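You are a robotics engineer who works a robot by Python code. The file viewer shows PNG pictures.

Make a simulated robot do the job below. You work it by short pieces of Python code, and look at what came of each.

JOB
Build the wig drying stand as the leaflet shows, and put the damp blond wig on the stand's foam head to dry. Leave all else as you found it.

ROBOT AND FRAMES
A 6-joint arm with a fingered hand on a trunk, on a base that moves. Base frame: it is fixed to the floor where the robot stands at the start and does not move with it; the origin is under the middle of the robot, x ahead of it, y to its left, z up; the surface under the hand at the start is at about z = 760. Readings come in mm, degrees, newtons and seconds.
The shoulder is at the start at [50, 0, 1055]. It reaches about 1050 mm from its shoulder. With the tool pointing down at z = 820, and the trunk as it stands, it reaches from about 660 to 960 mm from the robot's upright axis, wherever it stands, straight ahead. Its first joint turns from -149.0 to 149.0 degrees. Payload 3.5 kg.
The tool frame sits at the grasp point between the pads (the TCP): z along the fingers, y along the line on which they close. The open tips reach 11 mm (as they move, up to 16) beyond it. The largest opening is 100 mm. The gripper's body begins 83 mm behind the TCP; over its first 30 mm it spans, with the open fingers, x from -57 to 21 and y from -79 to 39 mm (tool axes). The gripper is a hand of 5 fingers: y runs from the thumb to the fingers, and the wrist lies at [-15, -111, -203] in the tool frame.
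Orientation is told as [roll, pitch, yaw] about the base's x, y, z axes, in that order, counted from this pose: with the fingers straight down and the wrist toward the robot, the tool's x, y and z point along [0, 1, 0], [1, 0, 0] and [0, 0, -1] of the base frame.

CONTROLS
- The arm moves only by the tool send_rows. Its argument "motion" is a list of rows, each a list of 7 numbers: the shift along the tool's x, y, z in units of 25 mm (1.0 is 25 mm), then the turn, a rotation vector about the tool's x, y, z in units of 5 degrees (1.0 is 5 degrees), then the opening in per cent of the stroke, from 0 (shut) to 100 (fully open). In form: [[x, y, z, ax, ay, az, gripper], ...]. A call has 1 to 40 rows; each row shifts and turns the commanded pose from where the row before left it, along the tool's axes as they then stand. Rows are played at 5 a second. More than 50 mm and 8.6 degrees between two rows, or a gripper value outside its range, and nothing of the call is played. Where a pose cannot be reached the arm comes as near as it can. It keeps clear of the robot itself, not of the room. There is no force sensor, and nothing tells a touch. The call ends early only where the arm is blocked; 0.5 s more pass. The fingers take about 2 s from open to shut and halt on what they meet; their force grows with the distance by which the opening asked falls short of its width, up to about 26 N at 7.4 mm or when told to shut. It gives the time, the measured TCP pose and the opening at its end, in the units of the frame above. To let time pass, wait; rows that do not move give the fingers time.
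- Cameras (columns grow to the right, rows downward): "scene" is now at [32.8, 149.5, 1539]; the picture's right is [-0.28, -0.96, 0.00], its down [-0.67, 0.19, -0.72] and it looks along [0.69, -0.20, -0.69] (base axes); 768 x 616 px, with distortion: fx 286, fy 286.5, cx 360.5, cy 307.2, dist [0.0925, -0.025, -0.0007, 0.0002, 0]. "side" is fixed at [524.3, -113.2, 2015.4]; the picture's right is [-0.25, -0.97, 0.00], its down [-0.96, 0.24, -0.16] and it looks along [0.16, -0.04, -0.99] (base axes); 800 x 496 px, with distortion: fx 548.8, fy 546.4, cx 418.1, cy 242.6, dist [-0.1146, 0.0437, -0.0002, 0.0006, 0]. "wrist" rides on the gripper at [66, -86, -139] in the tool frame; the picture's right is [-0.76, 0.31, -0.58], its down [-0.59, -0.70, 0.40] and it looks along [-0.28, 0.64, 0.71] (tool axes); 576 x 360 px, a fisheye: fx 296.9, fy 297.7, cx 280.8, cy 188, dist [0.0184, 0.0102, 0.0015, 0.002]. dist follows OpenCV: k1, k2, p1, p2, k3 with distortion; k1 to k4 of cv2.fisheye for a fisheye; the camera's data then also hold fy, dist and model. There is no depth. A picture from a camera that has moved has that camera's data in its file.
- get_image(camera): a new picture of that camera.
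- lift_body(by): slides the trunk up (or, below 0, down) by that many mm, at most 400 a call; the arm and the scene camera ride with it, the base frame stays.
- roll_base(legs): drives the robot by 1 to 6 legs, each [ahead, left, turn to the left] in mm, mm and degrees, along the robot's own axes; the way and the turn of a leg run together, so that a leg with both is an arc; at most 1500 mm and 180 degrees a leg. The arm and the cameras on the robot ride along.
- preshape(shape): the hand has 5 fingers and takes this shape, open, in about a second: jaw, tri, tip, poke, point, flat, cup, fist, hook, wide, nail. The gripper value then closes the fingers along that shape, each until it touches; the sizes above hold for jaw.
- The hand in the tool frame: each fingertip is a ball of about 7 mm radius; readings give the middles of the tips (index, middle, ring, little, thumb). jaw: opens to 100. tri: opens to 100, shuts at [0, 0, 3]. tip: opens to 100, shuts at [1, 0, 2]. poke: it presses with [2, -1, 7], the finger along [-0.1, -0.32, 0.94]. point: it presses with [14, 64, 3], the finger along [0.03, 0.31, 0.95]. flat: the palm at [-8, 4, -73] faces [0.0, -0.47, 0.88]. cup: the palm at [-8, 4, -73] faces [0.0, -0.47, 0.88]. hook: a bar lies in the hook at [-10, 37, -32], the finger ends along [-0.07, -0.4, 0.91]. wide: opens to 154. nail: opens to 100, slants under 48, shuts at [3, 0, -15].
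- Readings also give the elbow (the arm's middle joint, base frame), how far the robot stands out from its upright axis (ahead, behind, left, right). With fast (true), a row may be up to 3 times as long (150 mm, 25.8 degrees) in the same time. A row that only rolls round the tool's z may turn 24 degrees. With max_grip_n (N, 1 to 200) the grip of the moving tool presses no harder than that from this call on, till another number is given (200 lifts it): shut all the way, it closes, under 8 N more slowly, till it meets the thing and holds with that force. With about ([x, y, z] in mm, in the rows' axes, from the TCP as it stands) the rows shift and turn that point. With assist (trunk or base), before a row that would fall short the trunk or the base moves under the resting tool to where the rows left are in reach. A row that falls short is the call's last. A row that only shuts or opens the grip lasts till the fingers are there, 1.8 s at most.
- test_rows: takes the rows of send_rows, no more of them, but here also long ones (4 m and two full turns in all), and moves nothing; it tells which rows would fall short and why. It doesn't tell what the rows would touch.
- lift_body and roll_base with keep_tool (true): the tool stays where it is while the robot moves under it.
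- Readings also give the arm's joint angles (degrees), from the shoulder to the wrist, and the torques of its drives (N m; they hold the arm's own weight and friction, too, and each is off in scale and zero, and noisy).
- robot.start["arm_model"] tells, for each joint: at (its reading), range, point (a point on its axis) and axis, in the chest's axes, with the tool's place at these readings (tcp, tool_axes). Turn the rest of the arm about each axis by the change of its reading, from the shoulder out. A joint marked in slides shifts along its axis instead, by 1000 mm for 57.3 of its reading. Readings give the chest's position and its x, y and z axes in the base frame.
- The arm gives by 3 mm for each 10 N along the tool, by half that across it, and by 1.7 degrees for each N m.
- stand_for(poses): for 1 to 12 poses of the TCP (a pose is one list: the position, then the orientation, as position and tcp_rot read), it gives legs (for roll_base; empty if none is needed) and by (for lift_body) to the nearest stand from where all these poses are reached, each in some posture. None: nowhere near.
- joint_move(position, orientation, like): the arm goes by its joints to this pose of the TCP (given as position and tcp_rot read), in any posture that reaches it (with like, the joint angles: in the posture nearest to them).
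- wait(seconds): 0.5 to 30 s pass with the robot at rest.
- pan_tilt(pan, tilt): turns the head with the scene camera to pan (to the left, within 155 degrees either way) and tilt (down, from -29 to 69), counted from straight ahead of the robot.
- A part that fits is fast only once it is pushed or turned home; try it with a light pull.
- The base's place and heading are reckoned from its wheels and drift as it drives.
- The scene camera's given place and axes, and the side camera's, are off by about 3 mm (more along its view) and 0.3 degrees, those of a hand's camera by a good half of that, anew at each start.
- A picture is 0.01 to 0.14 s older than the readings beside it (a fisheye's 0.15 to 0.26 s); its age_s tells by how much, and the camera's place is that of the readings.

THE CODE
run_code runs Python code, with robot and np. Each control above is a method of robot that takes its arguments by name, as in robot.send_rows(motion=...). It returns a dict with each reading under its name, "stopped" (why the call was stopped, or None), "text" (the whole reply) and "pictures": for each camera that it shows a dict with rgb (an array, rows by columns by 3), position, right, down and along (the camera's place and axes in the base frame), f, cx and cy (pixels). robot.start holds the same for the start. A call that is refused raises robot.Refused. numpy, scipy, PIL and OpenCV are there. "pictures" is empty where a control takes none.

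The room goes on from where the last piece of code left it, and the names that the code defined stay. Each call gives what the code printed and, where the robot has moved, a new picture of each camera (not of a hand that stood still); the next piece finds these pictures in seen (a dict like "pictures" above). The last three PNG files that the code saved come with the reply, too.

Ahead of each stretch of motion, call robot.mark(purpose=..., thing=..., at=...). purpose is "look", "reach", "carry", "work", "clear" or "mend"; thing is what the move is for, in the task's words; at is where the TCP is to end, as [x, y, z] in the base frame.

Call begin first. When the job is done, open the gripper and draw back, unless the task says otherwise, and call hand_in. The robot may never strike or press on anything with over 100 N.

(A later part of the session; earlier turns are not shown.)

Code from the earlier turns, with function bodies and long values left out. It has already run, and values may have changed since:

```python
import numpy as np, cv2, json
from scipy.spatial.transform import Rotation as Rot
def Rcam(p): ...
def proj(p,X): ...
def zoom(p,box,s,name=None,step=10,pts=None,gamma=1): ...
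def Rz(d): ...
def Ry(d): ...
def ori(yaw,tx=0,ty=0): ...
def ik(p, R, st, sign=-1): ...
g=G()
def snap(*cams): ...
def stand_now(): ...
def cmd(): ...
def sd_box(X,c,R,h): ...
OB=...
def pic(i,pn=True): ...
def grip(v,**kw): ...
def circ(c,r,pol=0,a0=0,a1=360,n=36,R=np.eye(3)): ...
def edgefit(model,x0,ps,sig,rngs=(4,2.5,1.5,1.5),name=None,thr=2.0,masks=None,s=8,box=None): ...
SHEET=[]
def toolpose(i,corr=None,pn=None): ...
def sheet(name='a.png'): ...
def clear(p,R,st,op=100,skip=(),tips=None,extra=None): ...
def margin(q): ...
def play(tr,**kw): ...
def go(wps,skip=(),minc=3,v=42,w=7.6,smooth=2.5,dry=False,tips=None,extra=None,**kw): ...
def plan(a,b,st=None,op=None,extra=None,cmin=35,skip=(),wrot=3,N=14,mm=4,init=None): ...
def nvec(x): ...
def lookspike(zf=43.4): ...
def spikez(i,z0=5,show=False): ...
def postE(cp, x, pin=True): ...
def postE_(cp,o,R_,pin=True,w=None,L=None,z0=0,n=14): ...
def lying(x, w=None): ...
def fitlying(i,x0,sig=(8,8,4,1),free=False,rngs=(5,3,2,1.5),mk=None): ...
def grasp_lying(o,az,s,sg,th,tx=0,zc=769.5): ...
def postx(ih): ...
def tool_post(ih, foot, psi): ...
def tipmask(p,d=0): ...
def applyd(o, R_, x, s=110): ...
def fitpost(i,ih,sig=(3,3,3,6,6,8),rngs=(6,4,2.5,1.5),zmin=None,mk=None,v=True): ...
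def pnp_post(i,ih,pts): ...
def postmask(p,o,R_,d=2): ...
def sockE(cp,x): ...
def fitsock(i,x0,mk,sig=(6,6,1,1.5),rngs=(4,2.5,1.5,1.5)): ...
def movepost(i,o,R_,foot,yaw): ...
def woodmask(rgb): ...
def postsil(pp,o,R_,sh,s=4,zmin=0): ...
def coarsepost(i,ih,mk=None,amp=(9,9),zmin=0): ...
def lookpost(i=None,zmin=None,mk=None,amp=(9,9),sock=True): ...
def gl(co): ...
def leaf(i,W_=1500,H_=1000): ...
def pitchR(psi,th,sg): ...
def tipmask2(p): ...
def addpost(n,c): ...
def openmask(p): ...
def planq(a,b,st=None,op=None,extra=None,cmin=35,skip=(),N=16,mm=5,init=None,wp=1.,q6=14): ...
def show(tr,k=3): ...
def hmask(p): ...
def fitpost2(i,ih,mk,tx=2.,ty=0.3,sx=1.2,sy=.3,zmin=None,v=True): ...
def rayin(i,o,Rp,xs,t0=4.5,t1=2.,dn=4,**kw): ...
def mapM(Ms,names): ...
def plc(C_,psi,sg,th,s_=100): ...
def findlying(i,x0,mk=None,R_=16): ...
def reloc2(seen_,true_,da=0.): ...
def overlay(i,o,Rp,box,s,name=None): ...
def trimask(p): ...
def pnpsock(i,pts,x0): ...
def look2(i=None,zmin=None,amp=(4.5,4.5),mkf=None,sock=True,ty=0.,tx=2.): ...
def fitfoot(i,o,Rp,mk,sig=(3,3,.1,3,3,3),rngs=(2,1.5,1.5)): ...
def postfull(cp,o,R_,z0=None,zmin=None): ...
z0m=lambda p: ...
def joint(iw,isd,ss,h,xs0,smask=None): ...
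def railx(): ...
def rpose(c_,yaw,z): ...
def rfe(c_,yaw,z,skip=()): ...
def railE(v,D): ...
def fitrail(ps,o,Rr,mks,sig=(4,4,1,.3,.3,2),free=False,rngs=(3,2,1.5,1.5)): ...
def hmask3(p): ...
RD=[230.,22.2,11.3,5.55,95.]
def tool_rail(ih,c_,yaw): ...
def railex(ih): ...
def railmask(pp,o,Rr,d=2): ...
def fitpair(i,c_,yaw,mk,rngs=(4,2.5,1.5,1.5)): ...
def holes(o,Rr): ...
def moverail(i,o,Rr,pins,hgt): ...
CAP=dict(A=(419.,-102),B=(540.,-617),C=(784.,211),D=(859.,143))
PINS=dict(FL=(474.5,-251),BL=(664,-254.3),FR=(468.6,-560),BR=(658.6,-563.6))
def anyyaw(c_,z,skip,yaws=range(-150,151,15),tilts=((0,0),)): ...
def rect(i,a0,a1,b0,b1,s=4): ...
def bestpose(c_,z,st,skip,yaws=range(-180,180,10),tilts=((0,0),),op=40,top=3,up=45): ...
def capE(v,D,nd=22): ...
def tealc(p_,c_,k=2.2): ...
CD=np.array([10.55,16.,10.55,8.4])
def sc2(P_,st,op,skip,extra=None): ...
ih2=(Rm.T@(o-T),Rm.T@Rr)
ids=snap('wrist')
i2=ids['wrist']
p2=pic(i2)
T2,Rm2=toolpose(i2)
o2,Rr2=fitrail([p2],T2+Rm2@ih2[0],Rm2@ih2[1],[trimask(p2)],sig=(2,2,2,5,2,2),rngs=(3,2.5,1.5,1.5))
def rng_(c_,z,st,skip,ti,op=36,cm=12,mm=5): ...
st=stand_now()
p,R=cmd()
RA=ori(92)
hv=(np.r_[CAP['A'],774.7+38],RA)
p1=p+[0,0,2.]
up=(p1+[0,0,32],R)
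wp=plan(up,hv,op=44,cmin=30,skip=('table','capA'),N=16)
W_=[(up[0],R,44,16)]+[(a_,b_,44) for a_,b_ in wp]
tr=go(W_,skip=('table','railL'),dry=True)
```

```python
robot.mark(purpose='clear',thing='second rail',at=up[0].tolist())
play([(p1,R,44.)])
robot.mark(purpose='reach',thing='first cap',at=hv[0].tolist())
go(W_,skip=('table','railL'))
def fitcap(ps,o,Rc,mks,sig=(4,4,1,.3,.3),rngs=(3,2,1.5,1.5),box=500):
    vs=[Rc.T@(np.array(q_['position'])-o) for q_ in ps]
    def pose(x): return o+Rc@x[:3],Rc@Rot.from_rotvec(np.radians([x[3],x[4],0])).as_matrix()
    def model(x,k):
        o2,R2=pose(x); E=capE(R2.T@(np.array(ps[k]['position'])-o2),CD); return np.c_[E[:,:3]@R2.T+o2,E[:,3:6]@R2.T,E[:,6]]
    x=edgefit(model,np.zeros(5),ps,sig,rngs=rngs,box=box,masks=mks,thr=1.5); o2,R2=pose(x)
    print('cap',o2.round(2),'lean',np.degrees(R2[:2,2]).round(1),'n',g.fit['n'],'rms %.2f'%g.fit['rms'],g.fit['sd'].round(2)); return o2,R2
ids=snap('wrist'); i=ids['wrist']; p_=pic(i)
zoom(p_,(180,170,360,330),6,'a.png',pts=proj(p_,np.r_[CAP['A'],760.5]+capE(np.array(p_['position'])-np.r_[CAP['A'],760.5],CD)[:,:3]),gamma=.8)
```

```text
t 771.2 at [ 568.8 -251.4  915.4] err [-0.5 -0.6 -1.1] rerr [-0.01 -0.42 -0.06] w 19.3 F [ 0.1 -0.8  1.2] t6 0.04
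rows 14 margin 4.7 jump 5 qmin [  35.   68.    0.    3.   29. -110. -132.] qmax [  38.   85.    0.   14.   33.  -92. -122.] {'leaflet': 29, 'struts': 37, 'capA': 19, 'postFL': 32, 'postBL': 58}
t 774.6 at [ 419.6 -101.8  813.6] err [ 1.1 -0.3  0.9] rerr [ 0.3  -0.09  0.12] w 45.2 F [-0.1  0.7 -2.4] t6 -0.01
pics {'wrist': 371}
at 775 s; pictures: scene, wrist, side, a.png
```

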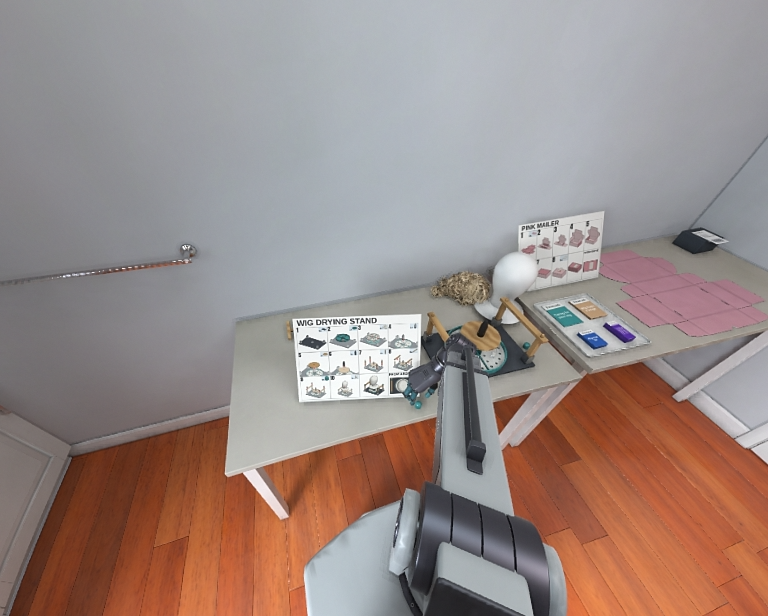

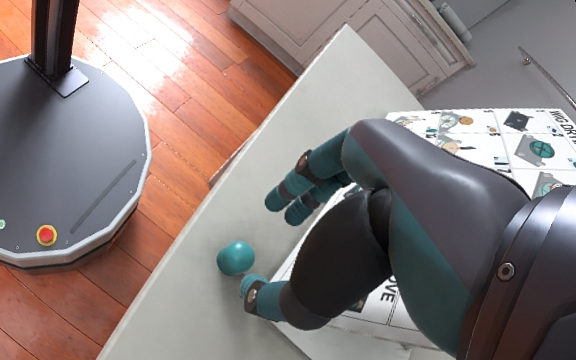

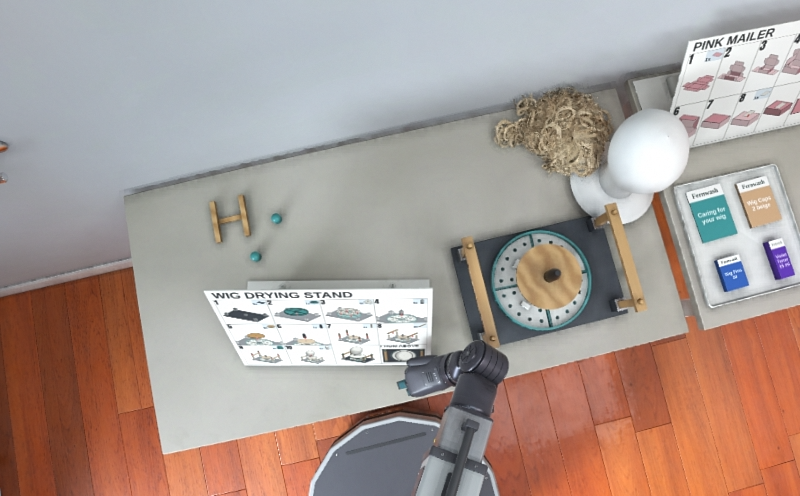

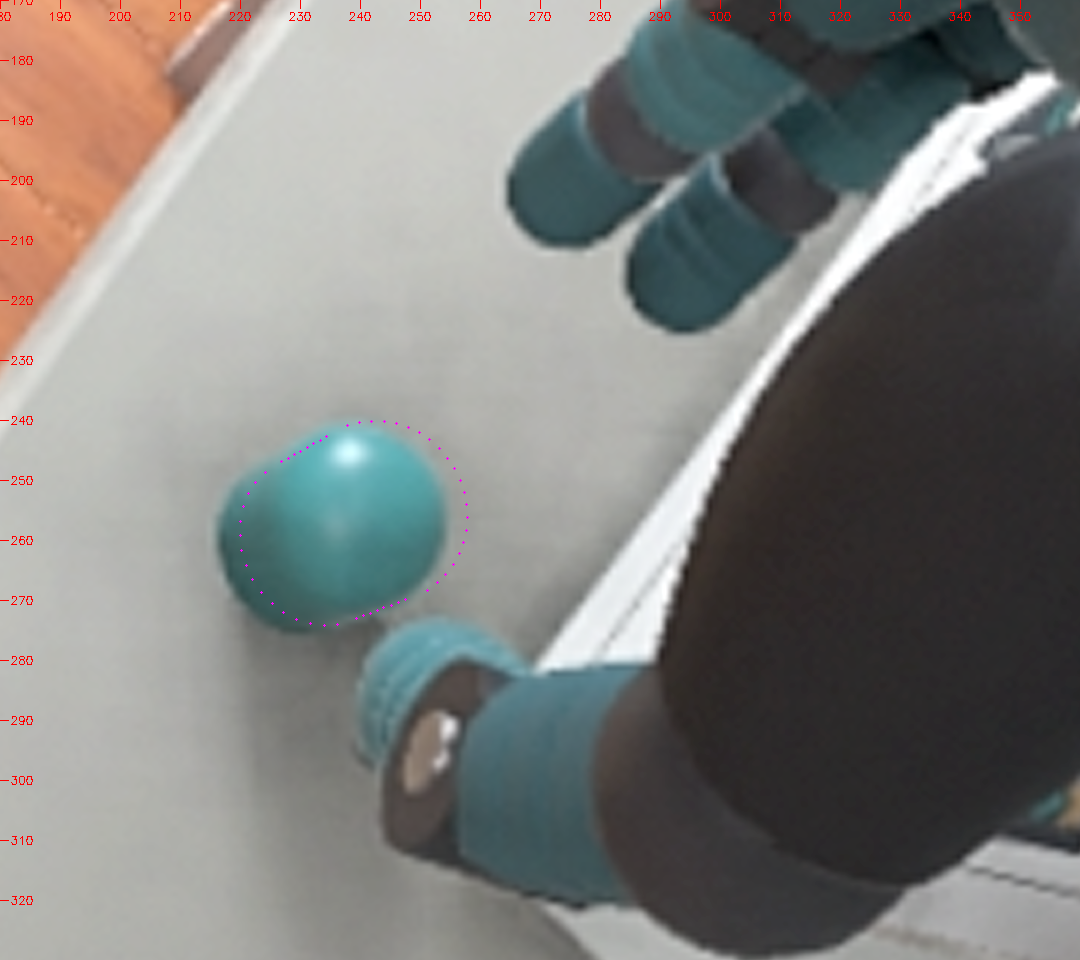

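```python
def omask(p):
    m=np.zeros(p['rgb'].shape[:2],np.uint8)
    cv2.fillPoly(m,[np.array([(237,290),(241,277),(252,271),(268,277),(288,279),(294,245),(318,215),(304,222),(294,228),(283,222),(281,212),(270,213),(262,204),(266,190),(300,150),(352,115),(400,114),(576,170),(576,360),(430,360),(392,290),(328,325),(305,333),(283,324),(256,320),(241,311)],np.int32)],1); return m
SHEET.clear(); o,Rc=fitcap([p_],np.r_[CAP['A'],760.]+[-2,-1.5,0],np.eye(3),[omask(p_)],sig=(4,4,.7,.3,.3))
p,R=cmd(); T,Rm=toolpose(i); tg=np.r_[o[:2]+(p-T)[:2]*.6,774.3]-RA@[-.4,-.5,0]; print(tg)
robot.mark(purpose='reach',thing='first cap',at=tg.tolist())
g.hold=1; go([(tg+[0,0,20],RA,42),(tg,RA,42,10)],skip=('table','capA'))
grip(0,max_grip_n=8)
ids=snap('wrist'); i=ids['wrist']; p_=pic(i)
zoom(p_,(200,170,340,310),7,'a.png',pts=proj(p_,o+capE(np.array(p_['position'])-o,CD)[:,:3]),gamma=.8)
```

```text
cap [ 416.75 -103.77  759.98] lean [-0.2  0.1] n 52 rms 0.24 [0.17 0.25 0.5  0.33 0.37]
[ 415.7  -103.12  774.3 ]
rows 6 margin 19.2 jump 1 qmin [  35.   65.    0.    3.   29.  -92. -134.] qmax [  35.   68.    0.    4.   29.  -89. -132.] {'leaflet': 18, 'struts': 21, 'postFL': 19, 'railL': 18}
t 776.1 at [ 416.  -102.7  775.7] err [0.3 0.5 1.4] rerr [ 0.3  -0.09  0.12] w 43.9 F [-0.3  0.3 -0.7] t6 -0.01
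t 778.0 at [ 416.  -102.7  775.5] err [0.3 0.5 1.2] rerr [ 0.3  -0.09  0.12] w 14.0 F [-0.1  0.7 -1.8] t6 0.01
  tips [[9.9, 13.2, 3.5], [-8.8, 13.2, 4.1], [-22.9, -17.9, -44.5], [-32.2, -18.7, -54.3], [0.4, -15.7, 2.9]]
pics {'wrist': 372}
at 778 s; pictures: scene, wrist, side, a.png
```

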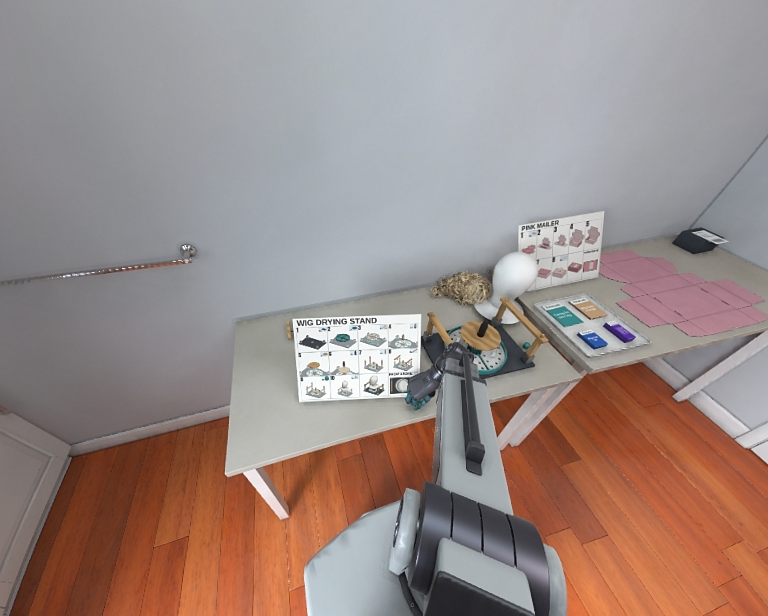

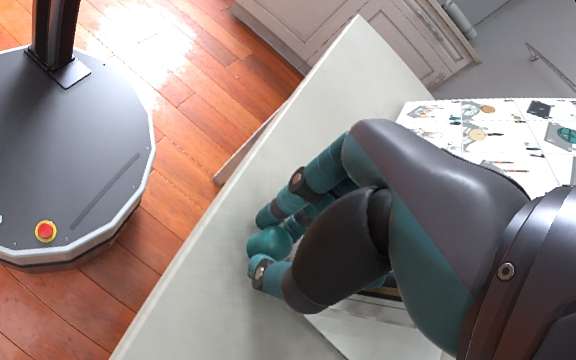

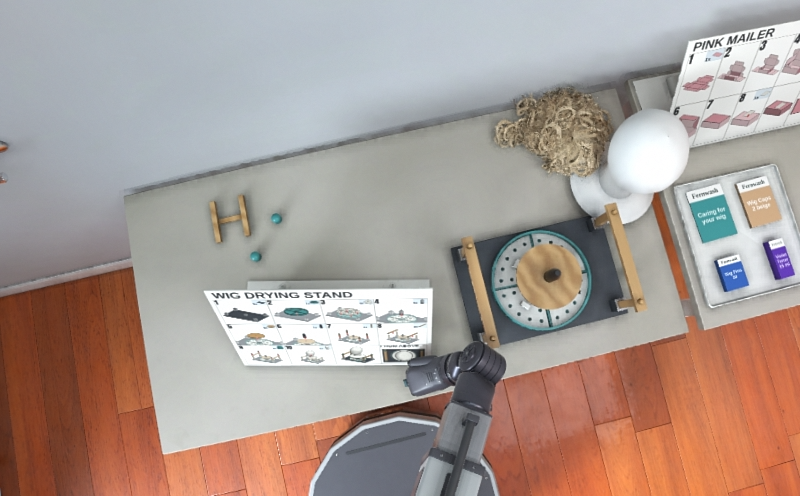

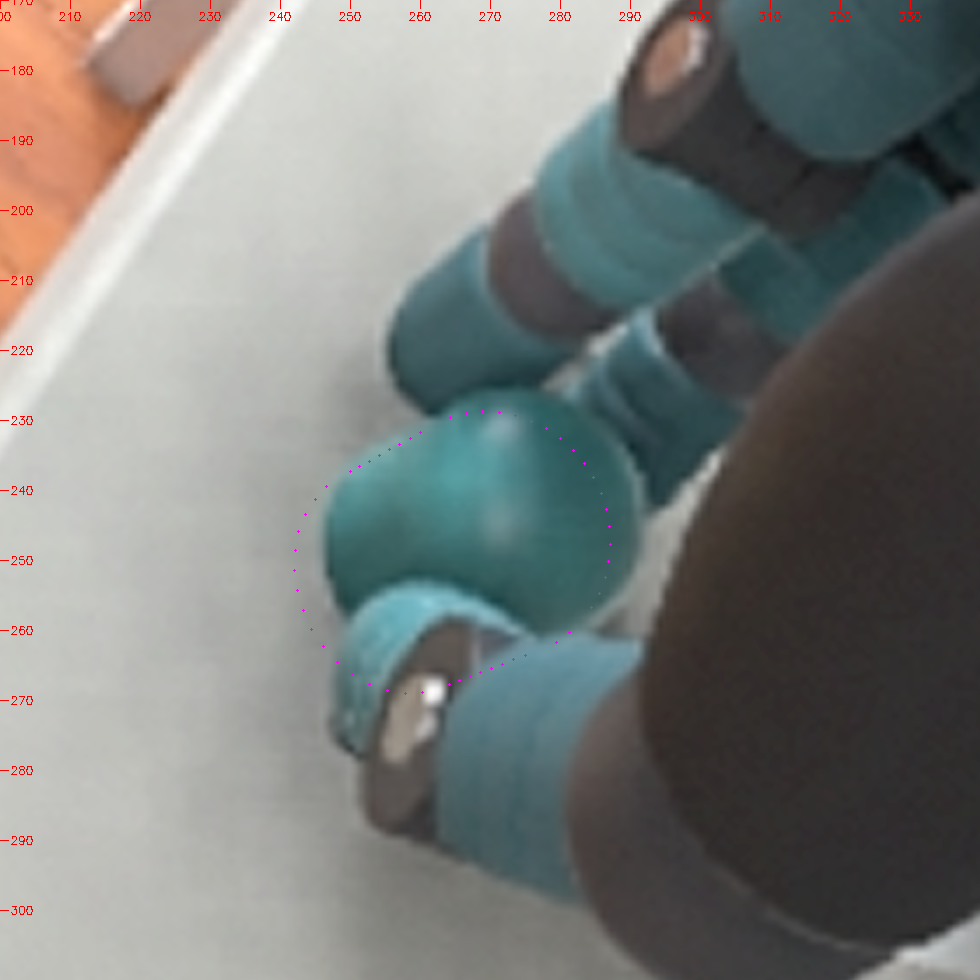

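```python
def thmask(p):
    m=np.zeros(p['rgb'].shape[:2],np.uint8)
    cv2.fillPoly(m,[np.array([(244,276),(246,261),(252,252),(262,250),(272,255),(278,258),(290,259),(294,242),(306,228),(340,195),(576,170),(576,360),(430,360),(392,290),(328,310),(314,318),(298,315),(284,303),(262,295),(248,290)],np.int32)],1); return m
def caph(i,ih=None,sig=(2,2,1.5,3,3),rngs=(3,2,1.5,1.2)):
    q_=pic(i); T,Rm=toolpose(i); ih=ih or g.ihc; o,Rc=fitcap([q_],T+Rm@ih[0],Rm@ih[1],[thmask(q_)],sig=sig,rngs=rngs); r=(Rm.T@(o-T),Rm.T@Rc); print('  in hand',r[0].round(2),'axis',np.degrees(r[1][:2,2]).round(1)); return o,Rc,r
SHEET.clear(); T,Rm=toolpose(i); o,Rc,g.ihc=caph(i,(np.array([-1,1.,15.3]),Rm.T),sig=(3,3,1,.5,.5)); sheet()
def tool_cap(ih,c_,yaw_R): return np.array(c_,float)-yaw_R@ih[0],yaw_R
capx=np.array([[0,0,4,13.]]); OB.pop('capA',None)
p,R=cmd(); up=(p+[-4,0,45],R)
for yw in (30,20,0,-20):
    pl=tool_cap(g.ihc,np.r_[PINS['FR'],929+28],ori(yw)); print(yw,[round(margin(ik(pl[0]+[0,0,z],pl[1],stand_now())[0]),1) for z in (0,-40)],ik(pl[0],pl[1],stand_now())[0].round(0))
```

```text
cap [ 417.34 -101.48  762.68] lean [ 0.3 -0.1] n 37 rms 0.39 [0.26 0.5  0.69 0.49 0.55]
  in hand [-1.34  1.06 12.82] axis [-0.4  0.2]
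30 [np.float64(5.0), np.float64(8.0)] [ 63.  87.   0.  17.  37. -90. -95.]
20 [np.float64(5.1), np.float64(8.2)] [ 63.  87.   0.  16.  37. -84. -87.]
0 [np.float64(15.6), np.float64(16.6)] [ 63.  87.   0.  14.  35. -72. -70.]
-20 [np.float64(39.6), np.float64(38.5)] [ 61.  87.   0.  12.  27. -60. -50.]
at 778 s; pictures: a.png
```

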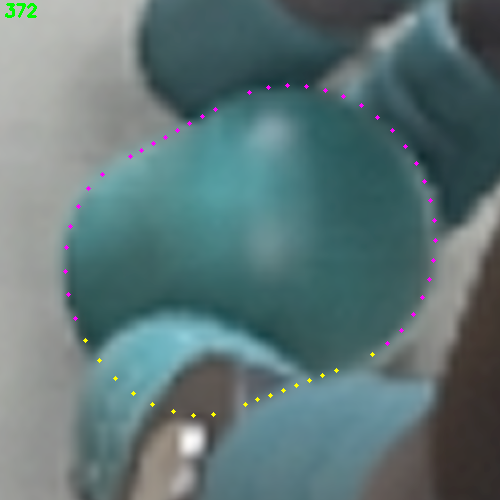

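```python
RF=ori(-5); pl=tool_cap(g.ihc,np.r_[PINS['FR'],929+26],RF)
wp=plan(up,pl,op=20,extra=capx,cmin=32,N=18)
g.hold=2; W_=[(p+[-1,0,15],R,0,12),(up[0],R,0,25)]+[(a_,b_,0) for a_,b_ in wp]
tr=go(W_,skip=('table',),extra=capx,dry=True); show(tr,2)
```

```text
plan cost 0.2 viol 0.0 [-38.   7.  40.  -9.   1.  -2.   0.   2.   7.   1.   1.   2.   0.   0.   1.]
rows 20 margin 6.0 jump 6 qmin [  35.   65.    0.    3.   29.  -97. -134.] qmax [ 63.  87.   0.  14.  37. -68. -65.] {'leaflet': 19, 'struts': 22, 'postFL': 21, 'postFR': 22, 'railR': 34, 'railL': 20}
[[416, -103, 777], [413, -105, 803], [401, -145, 850], [391, -215, 889], [395, -288, 914], [411, -357, 938], [432, -425, 960], [452, -494, 970], [466, -551, 969], [468, -559, 968]]
[[29, -89, -134], [29, -92, -133], [30, -95, -128], [32, -97, -120], [34, -94, -110], [36, -90, -100], [37, -83, -88], [36, -76, -76], [34, -69, -67], [33, -68, -65]]
at 778 s; pictures: none, as the robot has not moved
```

```python
robot.mark(purpose='carry',thing='first cap',at=(pl[0]-[0,0,38]).tolist())
go(W_,skip=('table',),extra=capx)
ids=snap('wrist'); i=ids['wrist']; p_=pic(i)
SHEET.clear(); o,Rc,ih2=caph(i)
RRc=np.array([563.6,-561.8,917.3]); E=railE(np.array(p_['position'])-RRc,RD); X_=RRc+E[:,:3]@Rz(-1.1).T
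zoom(p_,(170,130,360,330),5.5,'a.png',pts=np.vstack([proj(p_,X_),proj(p_,circ((*PINS['FR'],929),3.3,n=12)[:,:3])]),gamma=.8)
```

```text
rows 20 margin 6.0 jump 6 qmin [  35.   65.    0.    3.   29.  -97. -134.] qmax [ 63.  87.   0.  14.  37. -68. -65.] {'leaflet': 19, 'struts': 22, 'postFL': 21, 'postFR': 22, 'railR': 34, 'railL': 20}
t 782.3 at [ 468.2 -559.7  968.1] err [ 0.6 -1.1  0.3] rerr [ 0.08 -0.21  0.22] w 12.2 F [-0.5  0.2  0.9] t6 -0.04
pics {'wrist': 373}
cap [ 466.19 -558.82  954.8 ] lean [-0.2 -1.8] n 32 rms 0.40 [0.27 0.48 0.92 1.71 1.29]
  in hand [ 0.64 -2.15 13.29] axis [-1.7  0.2]
at 782 s; pictures: scene, wrist, side, a.png
```

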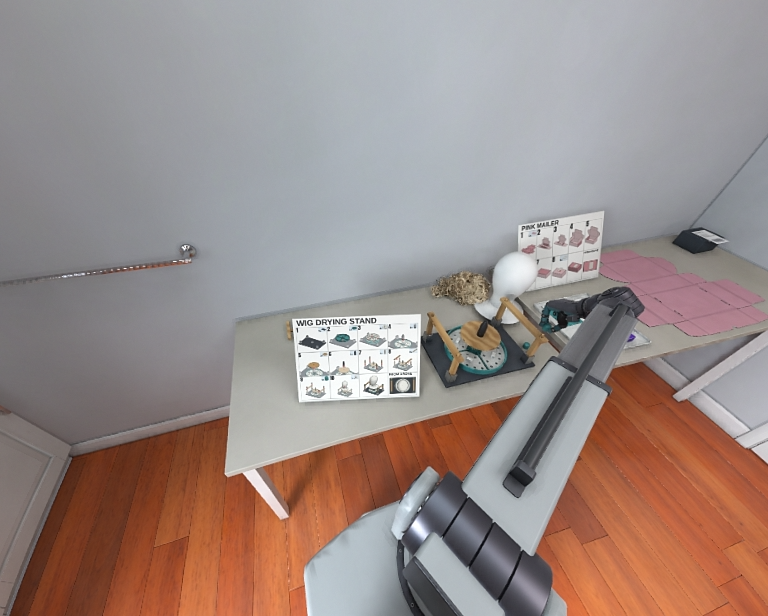

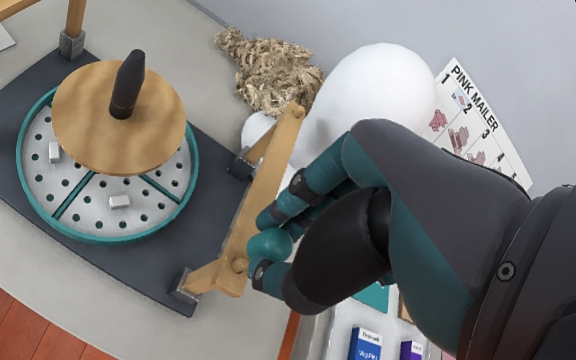

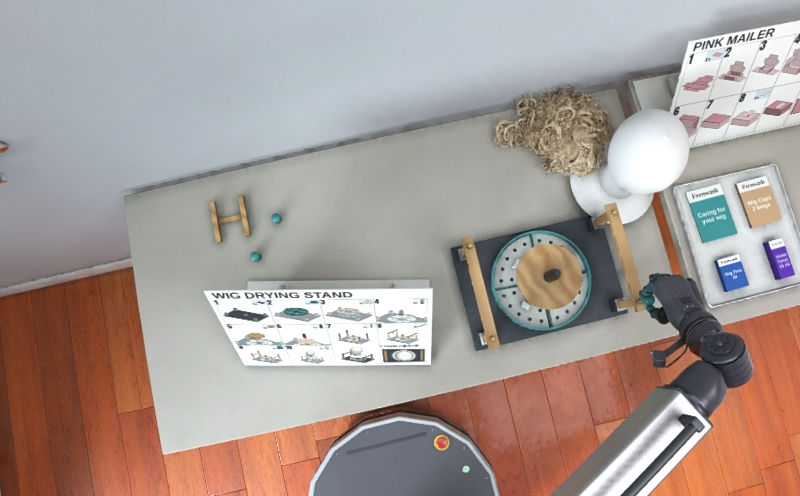

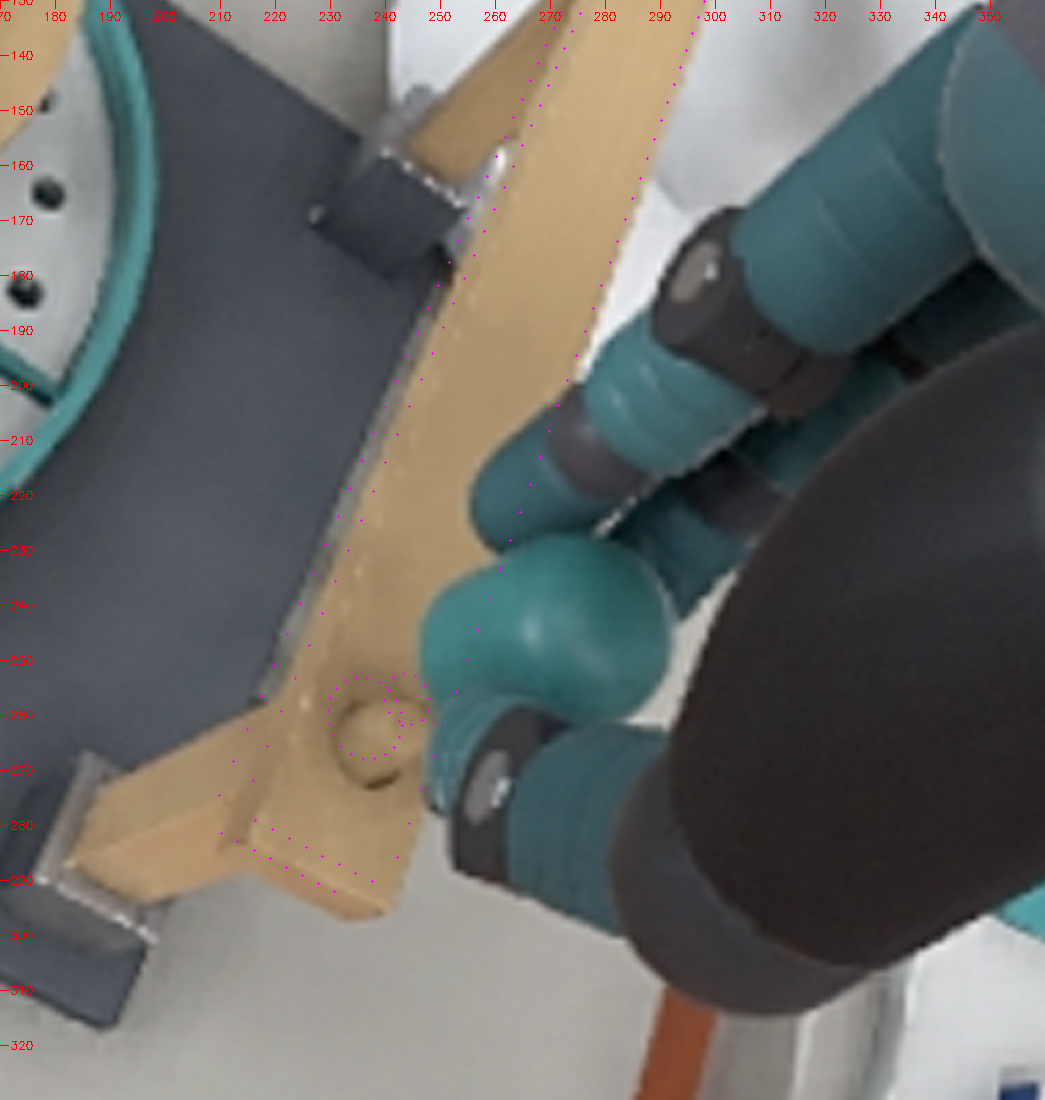

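```python
def capmask(p):
    m=trimask(p); cv2.circle(m,(268,246),26,1,-1); return m
SHEET.clear(); o_,Rr=fitrail([p_],RRc+[-3,-2,0],Rz(-1.1),[capmask(p_)],sig=(4,4,2,.3,.3,1),rngs=(3,2,1.5,1.5))
H_=[o_+Rr@[s*95,0,0] for s in (1,-1)]; print(np.round(H_,1))
o,Rc,ih2=caph(i,ih2,sig=(2,2,1.5,3,3),rngs=(1.5,1.2,1.2)); sheet(); print(g.last['fingertips'])
```

```text
rail [ 561.38 -564.46  914.64] yaw -0.75 pitch 0.35 roll -0.09 n 149 rms 0.31 [0.36 0.24 0.67 0.29 0.24 0.09] 
[[ 656.4 -565.7  915.2]
 [ 466.4 -563.2  914.1]]
cap [ 466.2  -558.86  954.76] lean [-0.1 -1.9] n 32 rms 0.51 [0.3  0.51 0.94 1.73 1.28]
  in hand [ 0.6  -2.14 13.33] axis [-1.8  0.3]
[[8.1, 12.2, 3.2], [-8.8, 13.2, 4.1], [-23.7, -19.0, -55.7], [-32.0, -17.8, -62.1], [0.2, -16.6, 3.5]]
at 782 s; pictures: a.png
```

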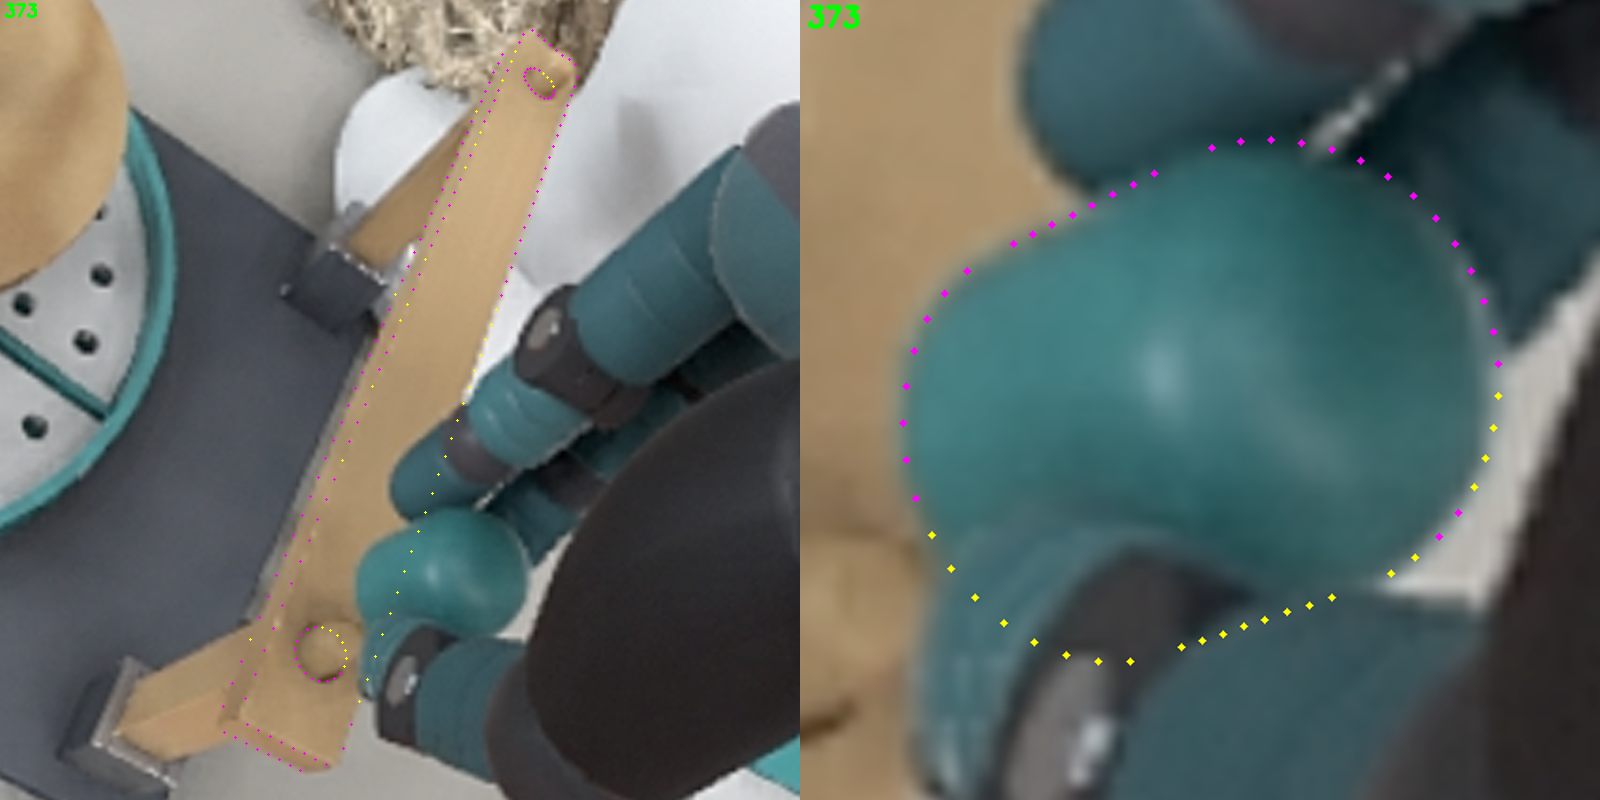

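```python
p,R=cmd(); q0=p+[-.5,-3.7,0]; g.capz0=p[2]; g.camcap=(np.array(p_['position']),Rcam(p_),o,Rc)
g.hold=2; go([(q0-[0,0,20],R,0,10),(q0-[0,0,32],R,0,3)],skip=('table','postFR','railR'))
def relook(o_,Rr,hole,name='a.png'):
    i=snap('wrist')['wrist']; q_=pic(i); c0,M0,oc,Rcc=g.camcap; Q=Rcam(q_).T@M0; SHEET.clear()
    o2,Rr2=fitrail([q_],o_,Rr,[capmask(q_)],sig=(3,3,1.5,.3,.3,1),rngs=(3,2,1.5,1.5)); h=o2+Rr2@[hole*95,0,0]
    pred=np.array(q_['position'])+Q@(oc-c0); oc2,Rc2=fitcap([q_],pred,Q@Rcc,[thmask(q_)],sig=(2,2,2,3,3),rngs=(2.5,1.5,1.2),box=800)
    print('hole',h.round(1),'cap-hole',(oc2-h).round(1),'cap slip',(oc2-pred).round(1),'if unslipped',(pred-h).round(1)); sheet(name); return i,o2,Rr2
i3,o3,Rr3=relook(o_,Rr,-1)
```

```text
rows 11 margin 22.4 jump 1 qmin [ 62.  84.   0.  14.  33. -68. -67.] qmax [ 63.  87.   0.  14.  34. -66. -65.] {}
t 784.6 at [ 469.  -561.9  935.5] err [ 1.8  0.4 -0.3] rerr [ 0.08 -0.21  0.42] w 12.2 F [ 0.4 -0.2 -0.2] t6 0.0
pics {'wrist': 374}
rail [ 554.69 -558.99  925.41] yaw -1.13 pitch -1.43 roll -17.78 n 126 rms 0.42 [0.73 0.44 1.14 0.53 0.41 0.08] 
cap [ 466.79 -562.59  923.12] lean [-1.  -2.7] n 33 rms 0.53 [0.32 0.56 1.03 1.85 1.36]
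hole [ 459.7 -557.1  927.8] cap-hole [ 7.1 -5.5 -4.7] cap slip [0.1 0.4 0.3] if unslipped [ 7.  -5.9 -5. ]
at 785 s; pictures: scene, wrist, side, a.png
```

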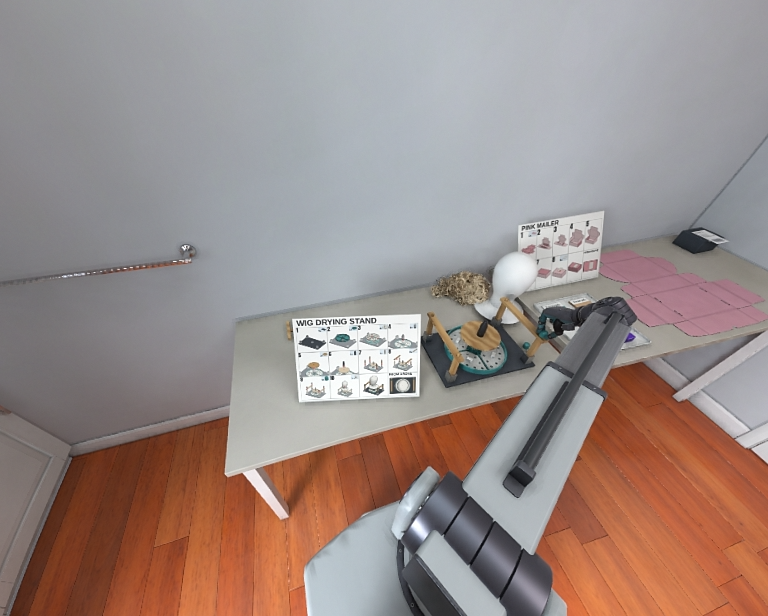

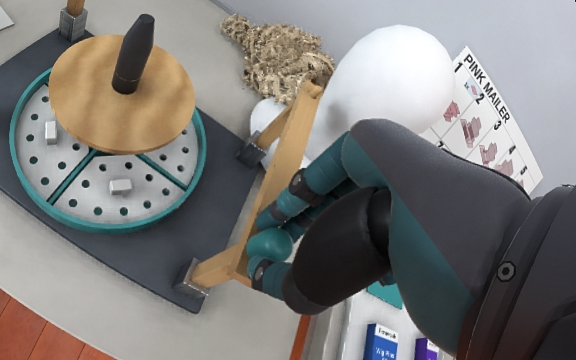

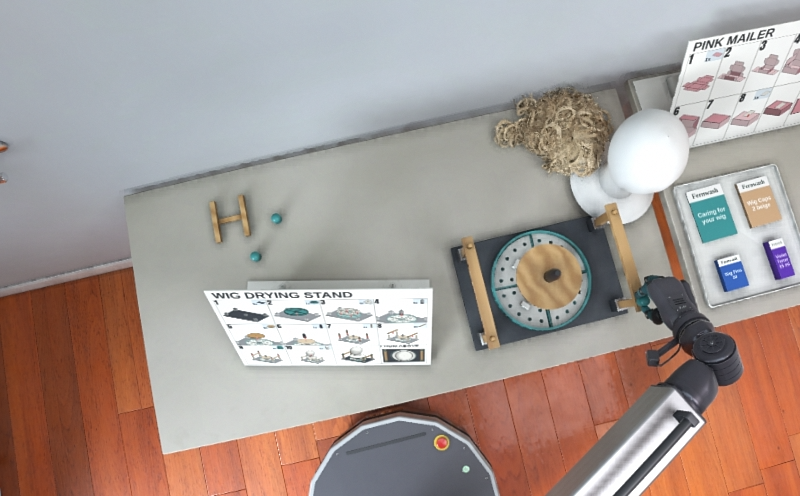

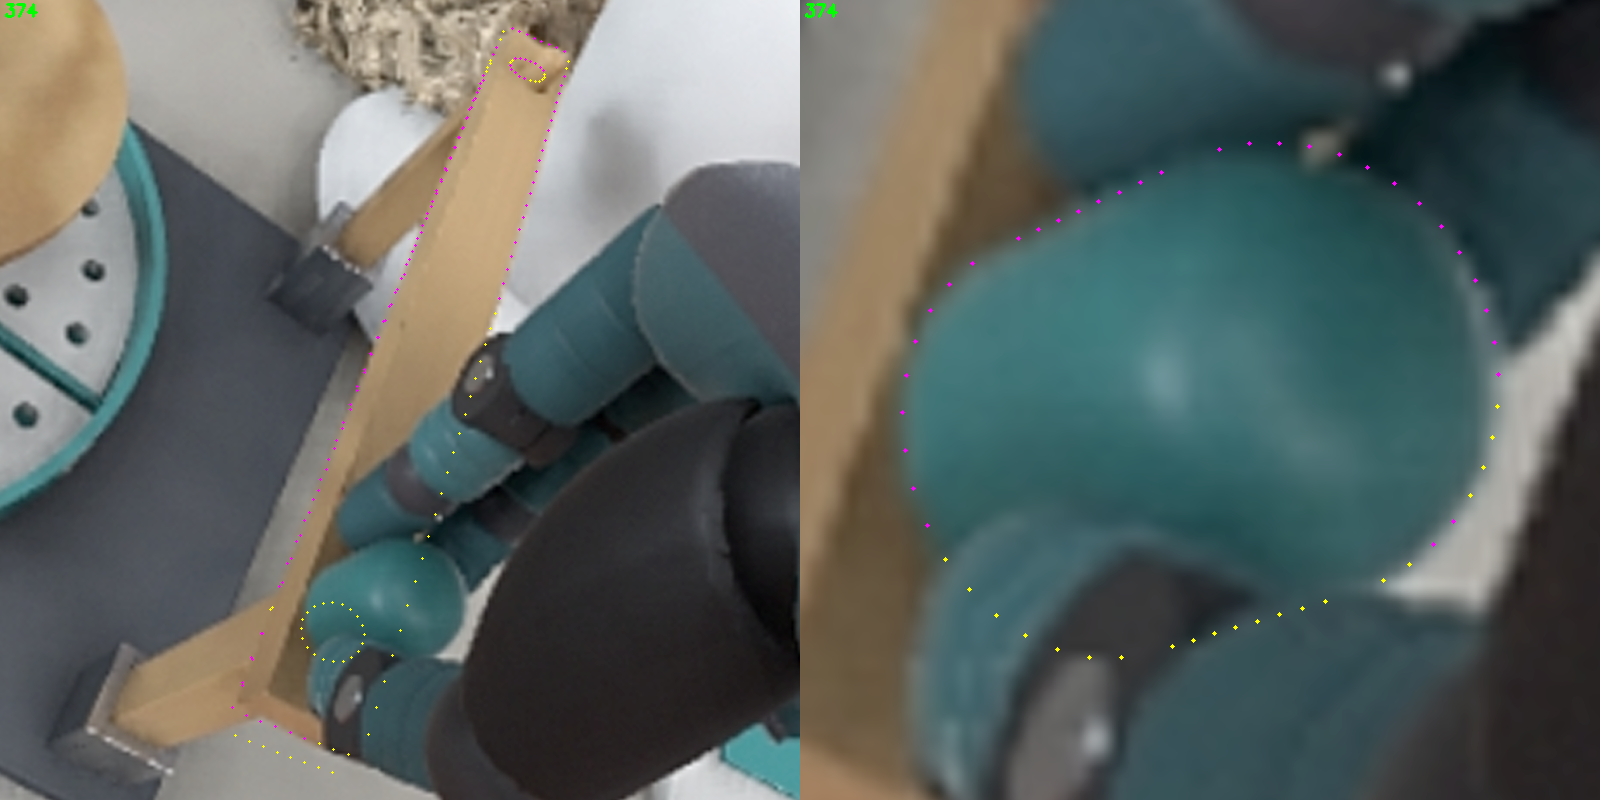

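```python
def fitrail4(q_,o,yaw,mk,sig=(3,3,1.5,1),rngs=(2,1.5,1.5),pitch=False):
    v=Rz(-yaw)@(np.array(q_['position'])-o); E=railE(v,RD)
    def pose(x): return o+x[:3],Rz(yaw+x[3]+1e-9)@(Ry(-x[4]+1e-9) if pitch else np.eye(3))
    def model(x,k): o2,R2=pose(x); return np.c_[E[:,:3]@R2.T+o2,E[:,3:6]@R2.T,E[:,6]]
    x=edgefit(model,np.zeros(5 if pitch else 4),[q_],np.r_[sig,1] if pitch else sig,rngs=rngs,box=800,masks=[mk],thr=1.5); o2,R2=pose(x)
    print('rail',o2.round(2),'yaw %.2f'%(yaw+x[3]),x[4:].round(2),'n',g.fit['n'],'rms %.2f'%g.fit['rms'],g.fit['sd'].round(2)); return o2,R2
SHEET.clear()
for k in (373,374):
    q_=pic(k); o4,R4=fitrail4(q_,o_+[0,0,.5],-.8,capmask(q_)); print((o4+R4@[-95,0,0]).round(1))
sheet()
```

```text
rail [ 560.93 -564.14  915.53] yaw -0.85 [] n 149 rms 0.35 [0.14 0.1  0.22 0.05]
[ 465.9 -562.7  915.5]
rail [ 563.26 -565.28  916.74] yaw -0.35 [] n 131 rms 0.37 [0.19 0.13 0.3  0.05]
[ 468.3 -564.7  916.7]
at 785 s; pictures: a.png
```

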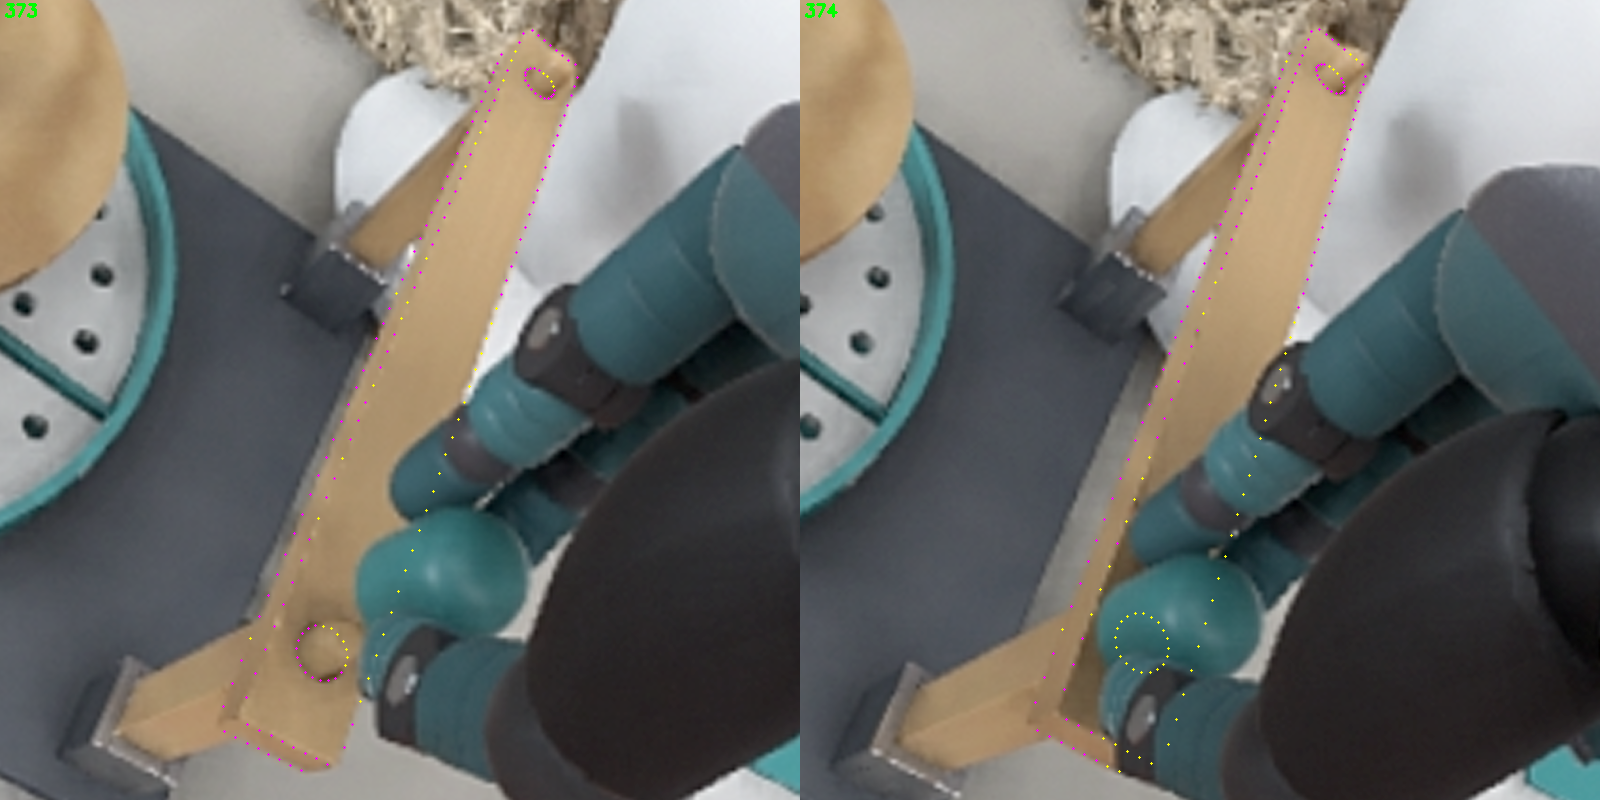

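```python
def relook(o_,yaw,hole,name='a.png'):
    i=snap('wrist')['wrist']; q_=pic(i); c0,M0,oc,Rcc=g.camcap; Q=Rcam(q_).T@M0; SHEET.clear()
    o2,Rr2=fitrail4(q_,o_,yaw,capmask(q_),rngs=(3,2,1.5,1.5)); h=o2+Rr2@[hole*95,0,0]
    pred=np.array(q_['position'])+Q@(oc-c0); oc2,Rc2=fitcap([q_],pred,Q@Rcc,[thmask(q_)],sig=(2,2,2,3,3),rngs=(2.5,1.5,1.2),box=800)
    print('hole',h.round(1),'cap-hole',(oc2-h).round(1),'cap slip',(oc2-pred).round(1),'if unslipped',(pred-h).round(1)); sheet(name); return i,o2,Rr2
p,R=cmd(); robot.mark(purpose='work',thing='first cap',at=(p-[0,0,10]).tolist())
g.hold=2; go([(p-[0,0,10],R,0,2)],skip=('table','postFR','railR'),max_grip_n=200); print(g.last['fingertips'])
i3,o3,Rr3=relook(o4,-.5,-1)
```

```text
rows 10 margin 23.1 jump 0 qmin [ 63.  83.   0.  14.  34. -66. -67.] qmax [ 63.  84.   0.  14.  34. -66. -67.] {}
t 787.0 at [ 468.2 -562.7  929.1] err [ 1.1 -0.4  3.3] rerr [ 0.09 -0.11 -0.08] w 11.9 F [-0.7  0.2 10.4] t6 -0.03
[[3.0, 14.4, 2.4], [-12.9, 10.2, 2.5], [-23.7, -19.0, -55.7], [-32.0, -17.0, -63.2], [1.6, -14.2, 2.5]]
pics {'wrist': 375}
rail [ 562.84 -567.49  915.72] yaw -0.58 [] n 116 rms 0.31 [0.29 0.11 0.22 0.06]
cap [ 464.6  -563.16  919.47] lean [ 2.1 -0.6] n 24 rms 0.57 [0.6  0.99 1.7  2.62 1.77]
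hole [ 467.8 -566.5  915.7] cap-hole [-3.2  3.4  3.8] cap slip [-0.6  0.1  3.2] if unslipped [-2.7  3.3  0.5]
at 787 s; pictures: scene, wrist, side, a.png
```

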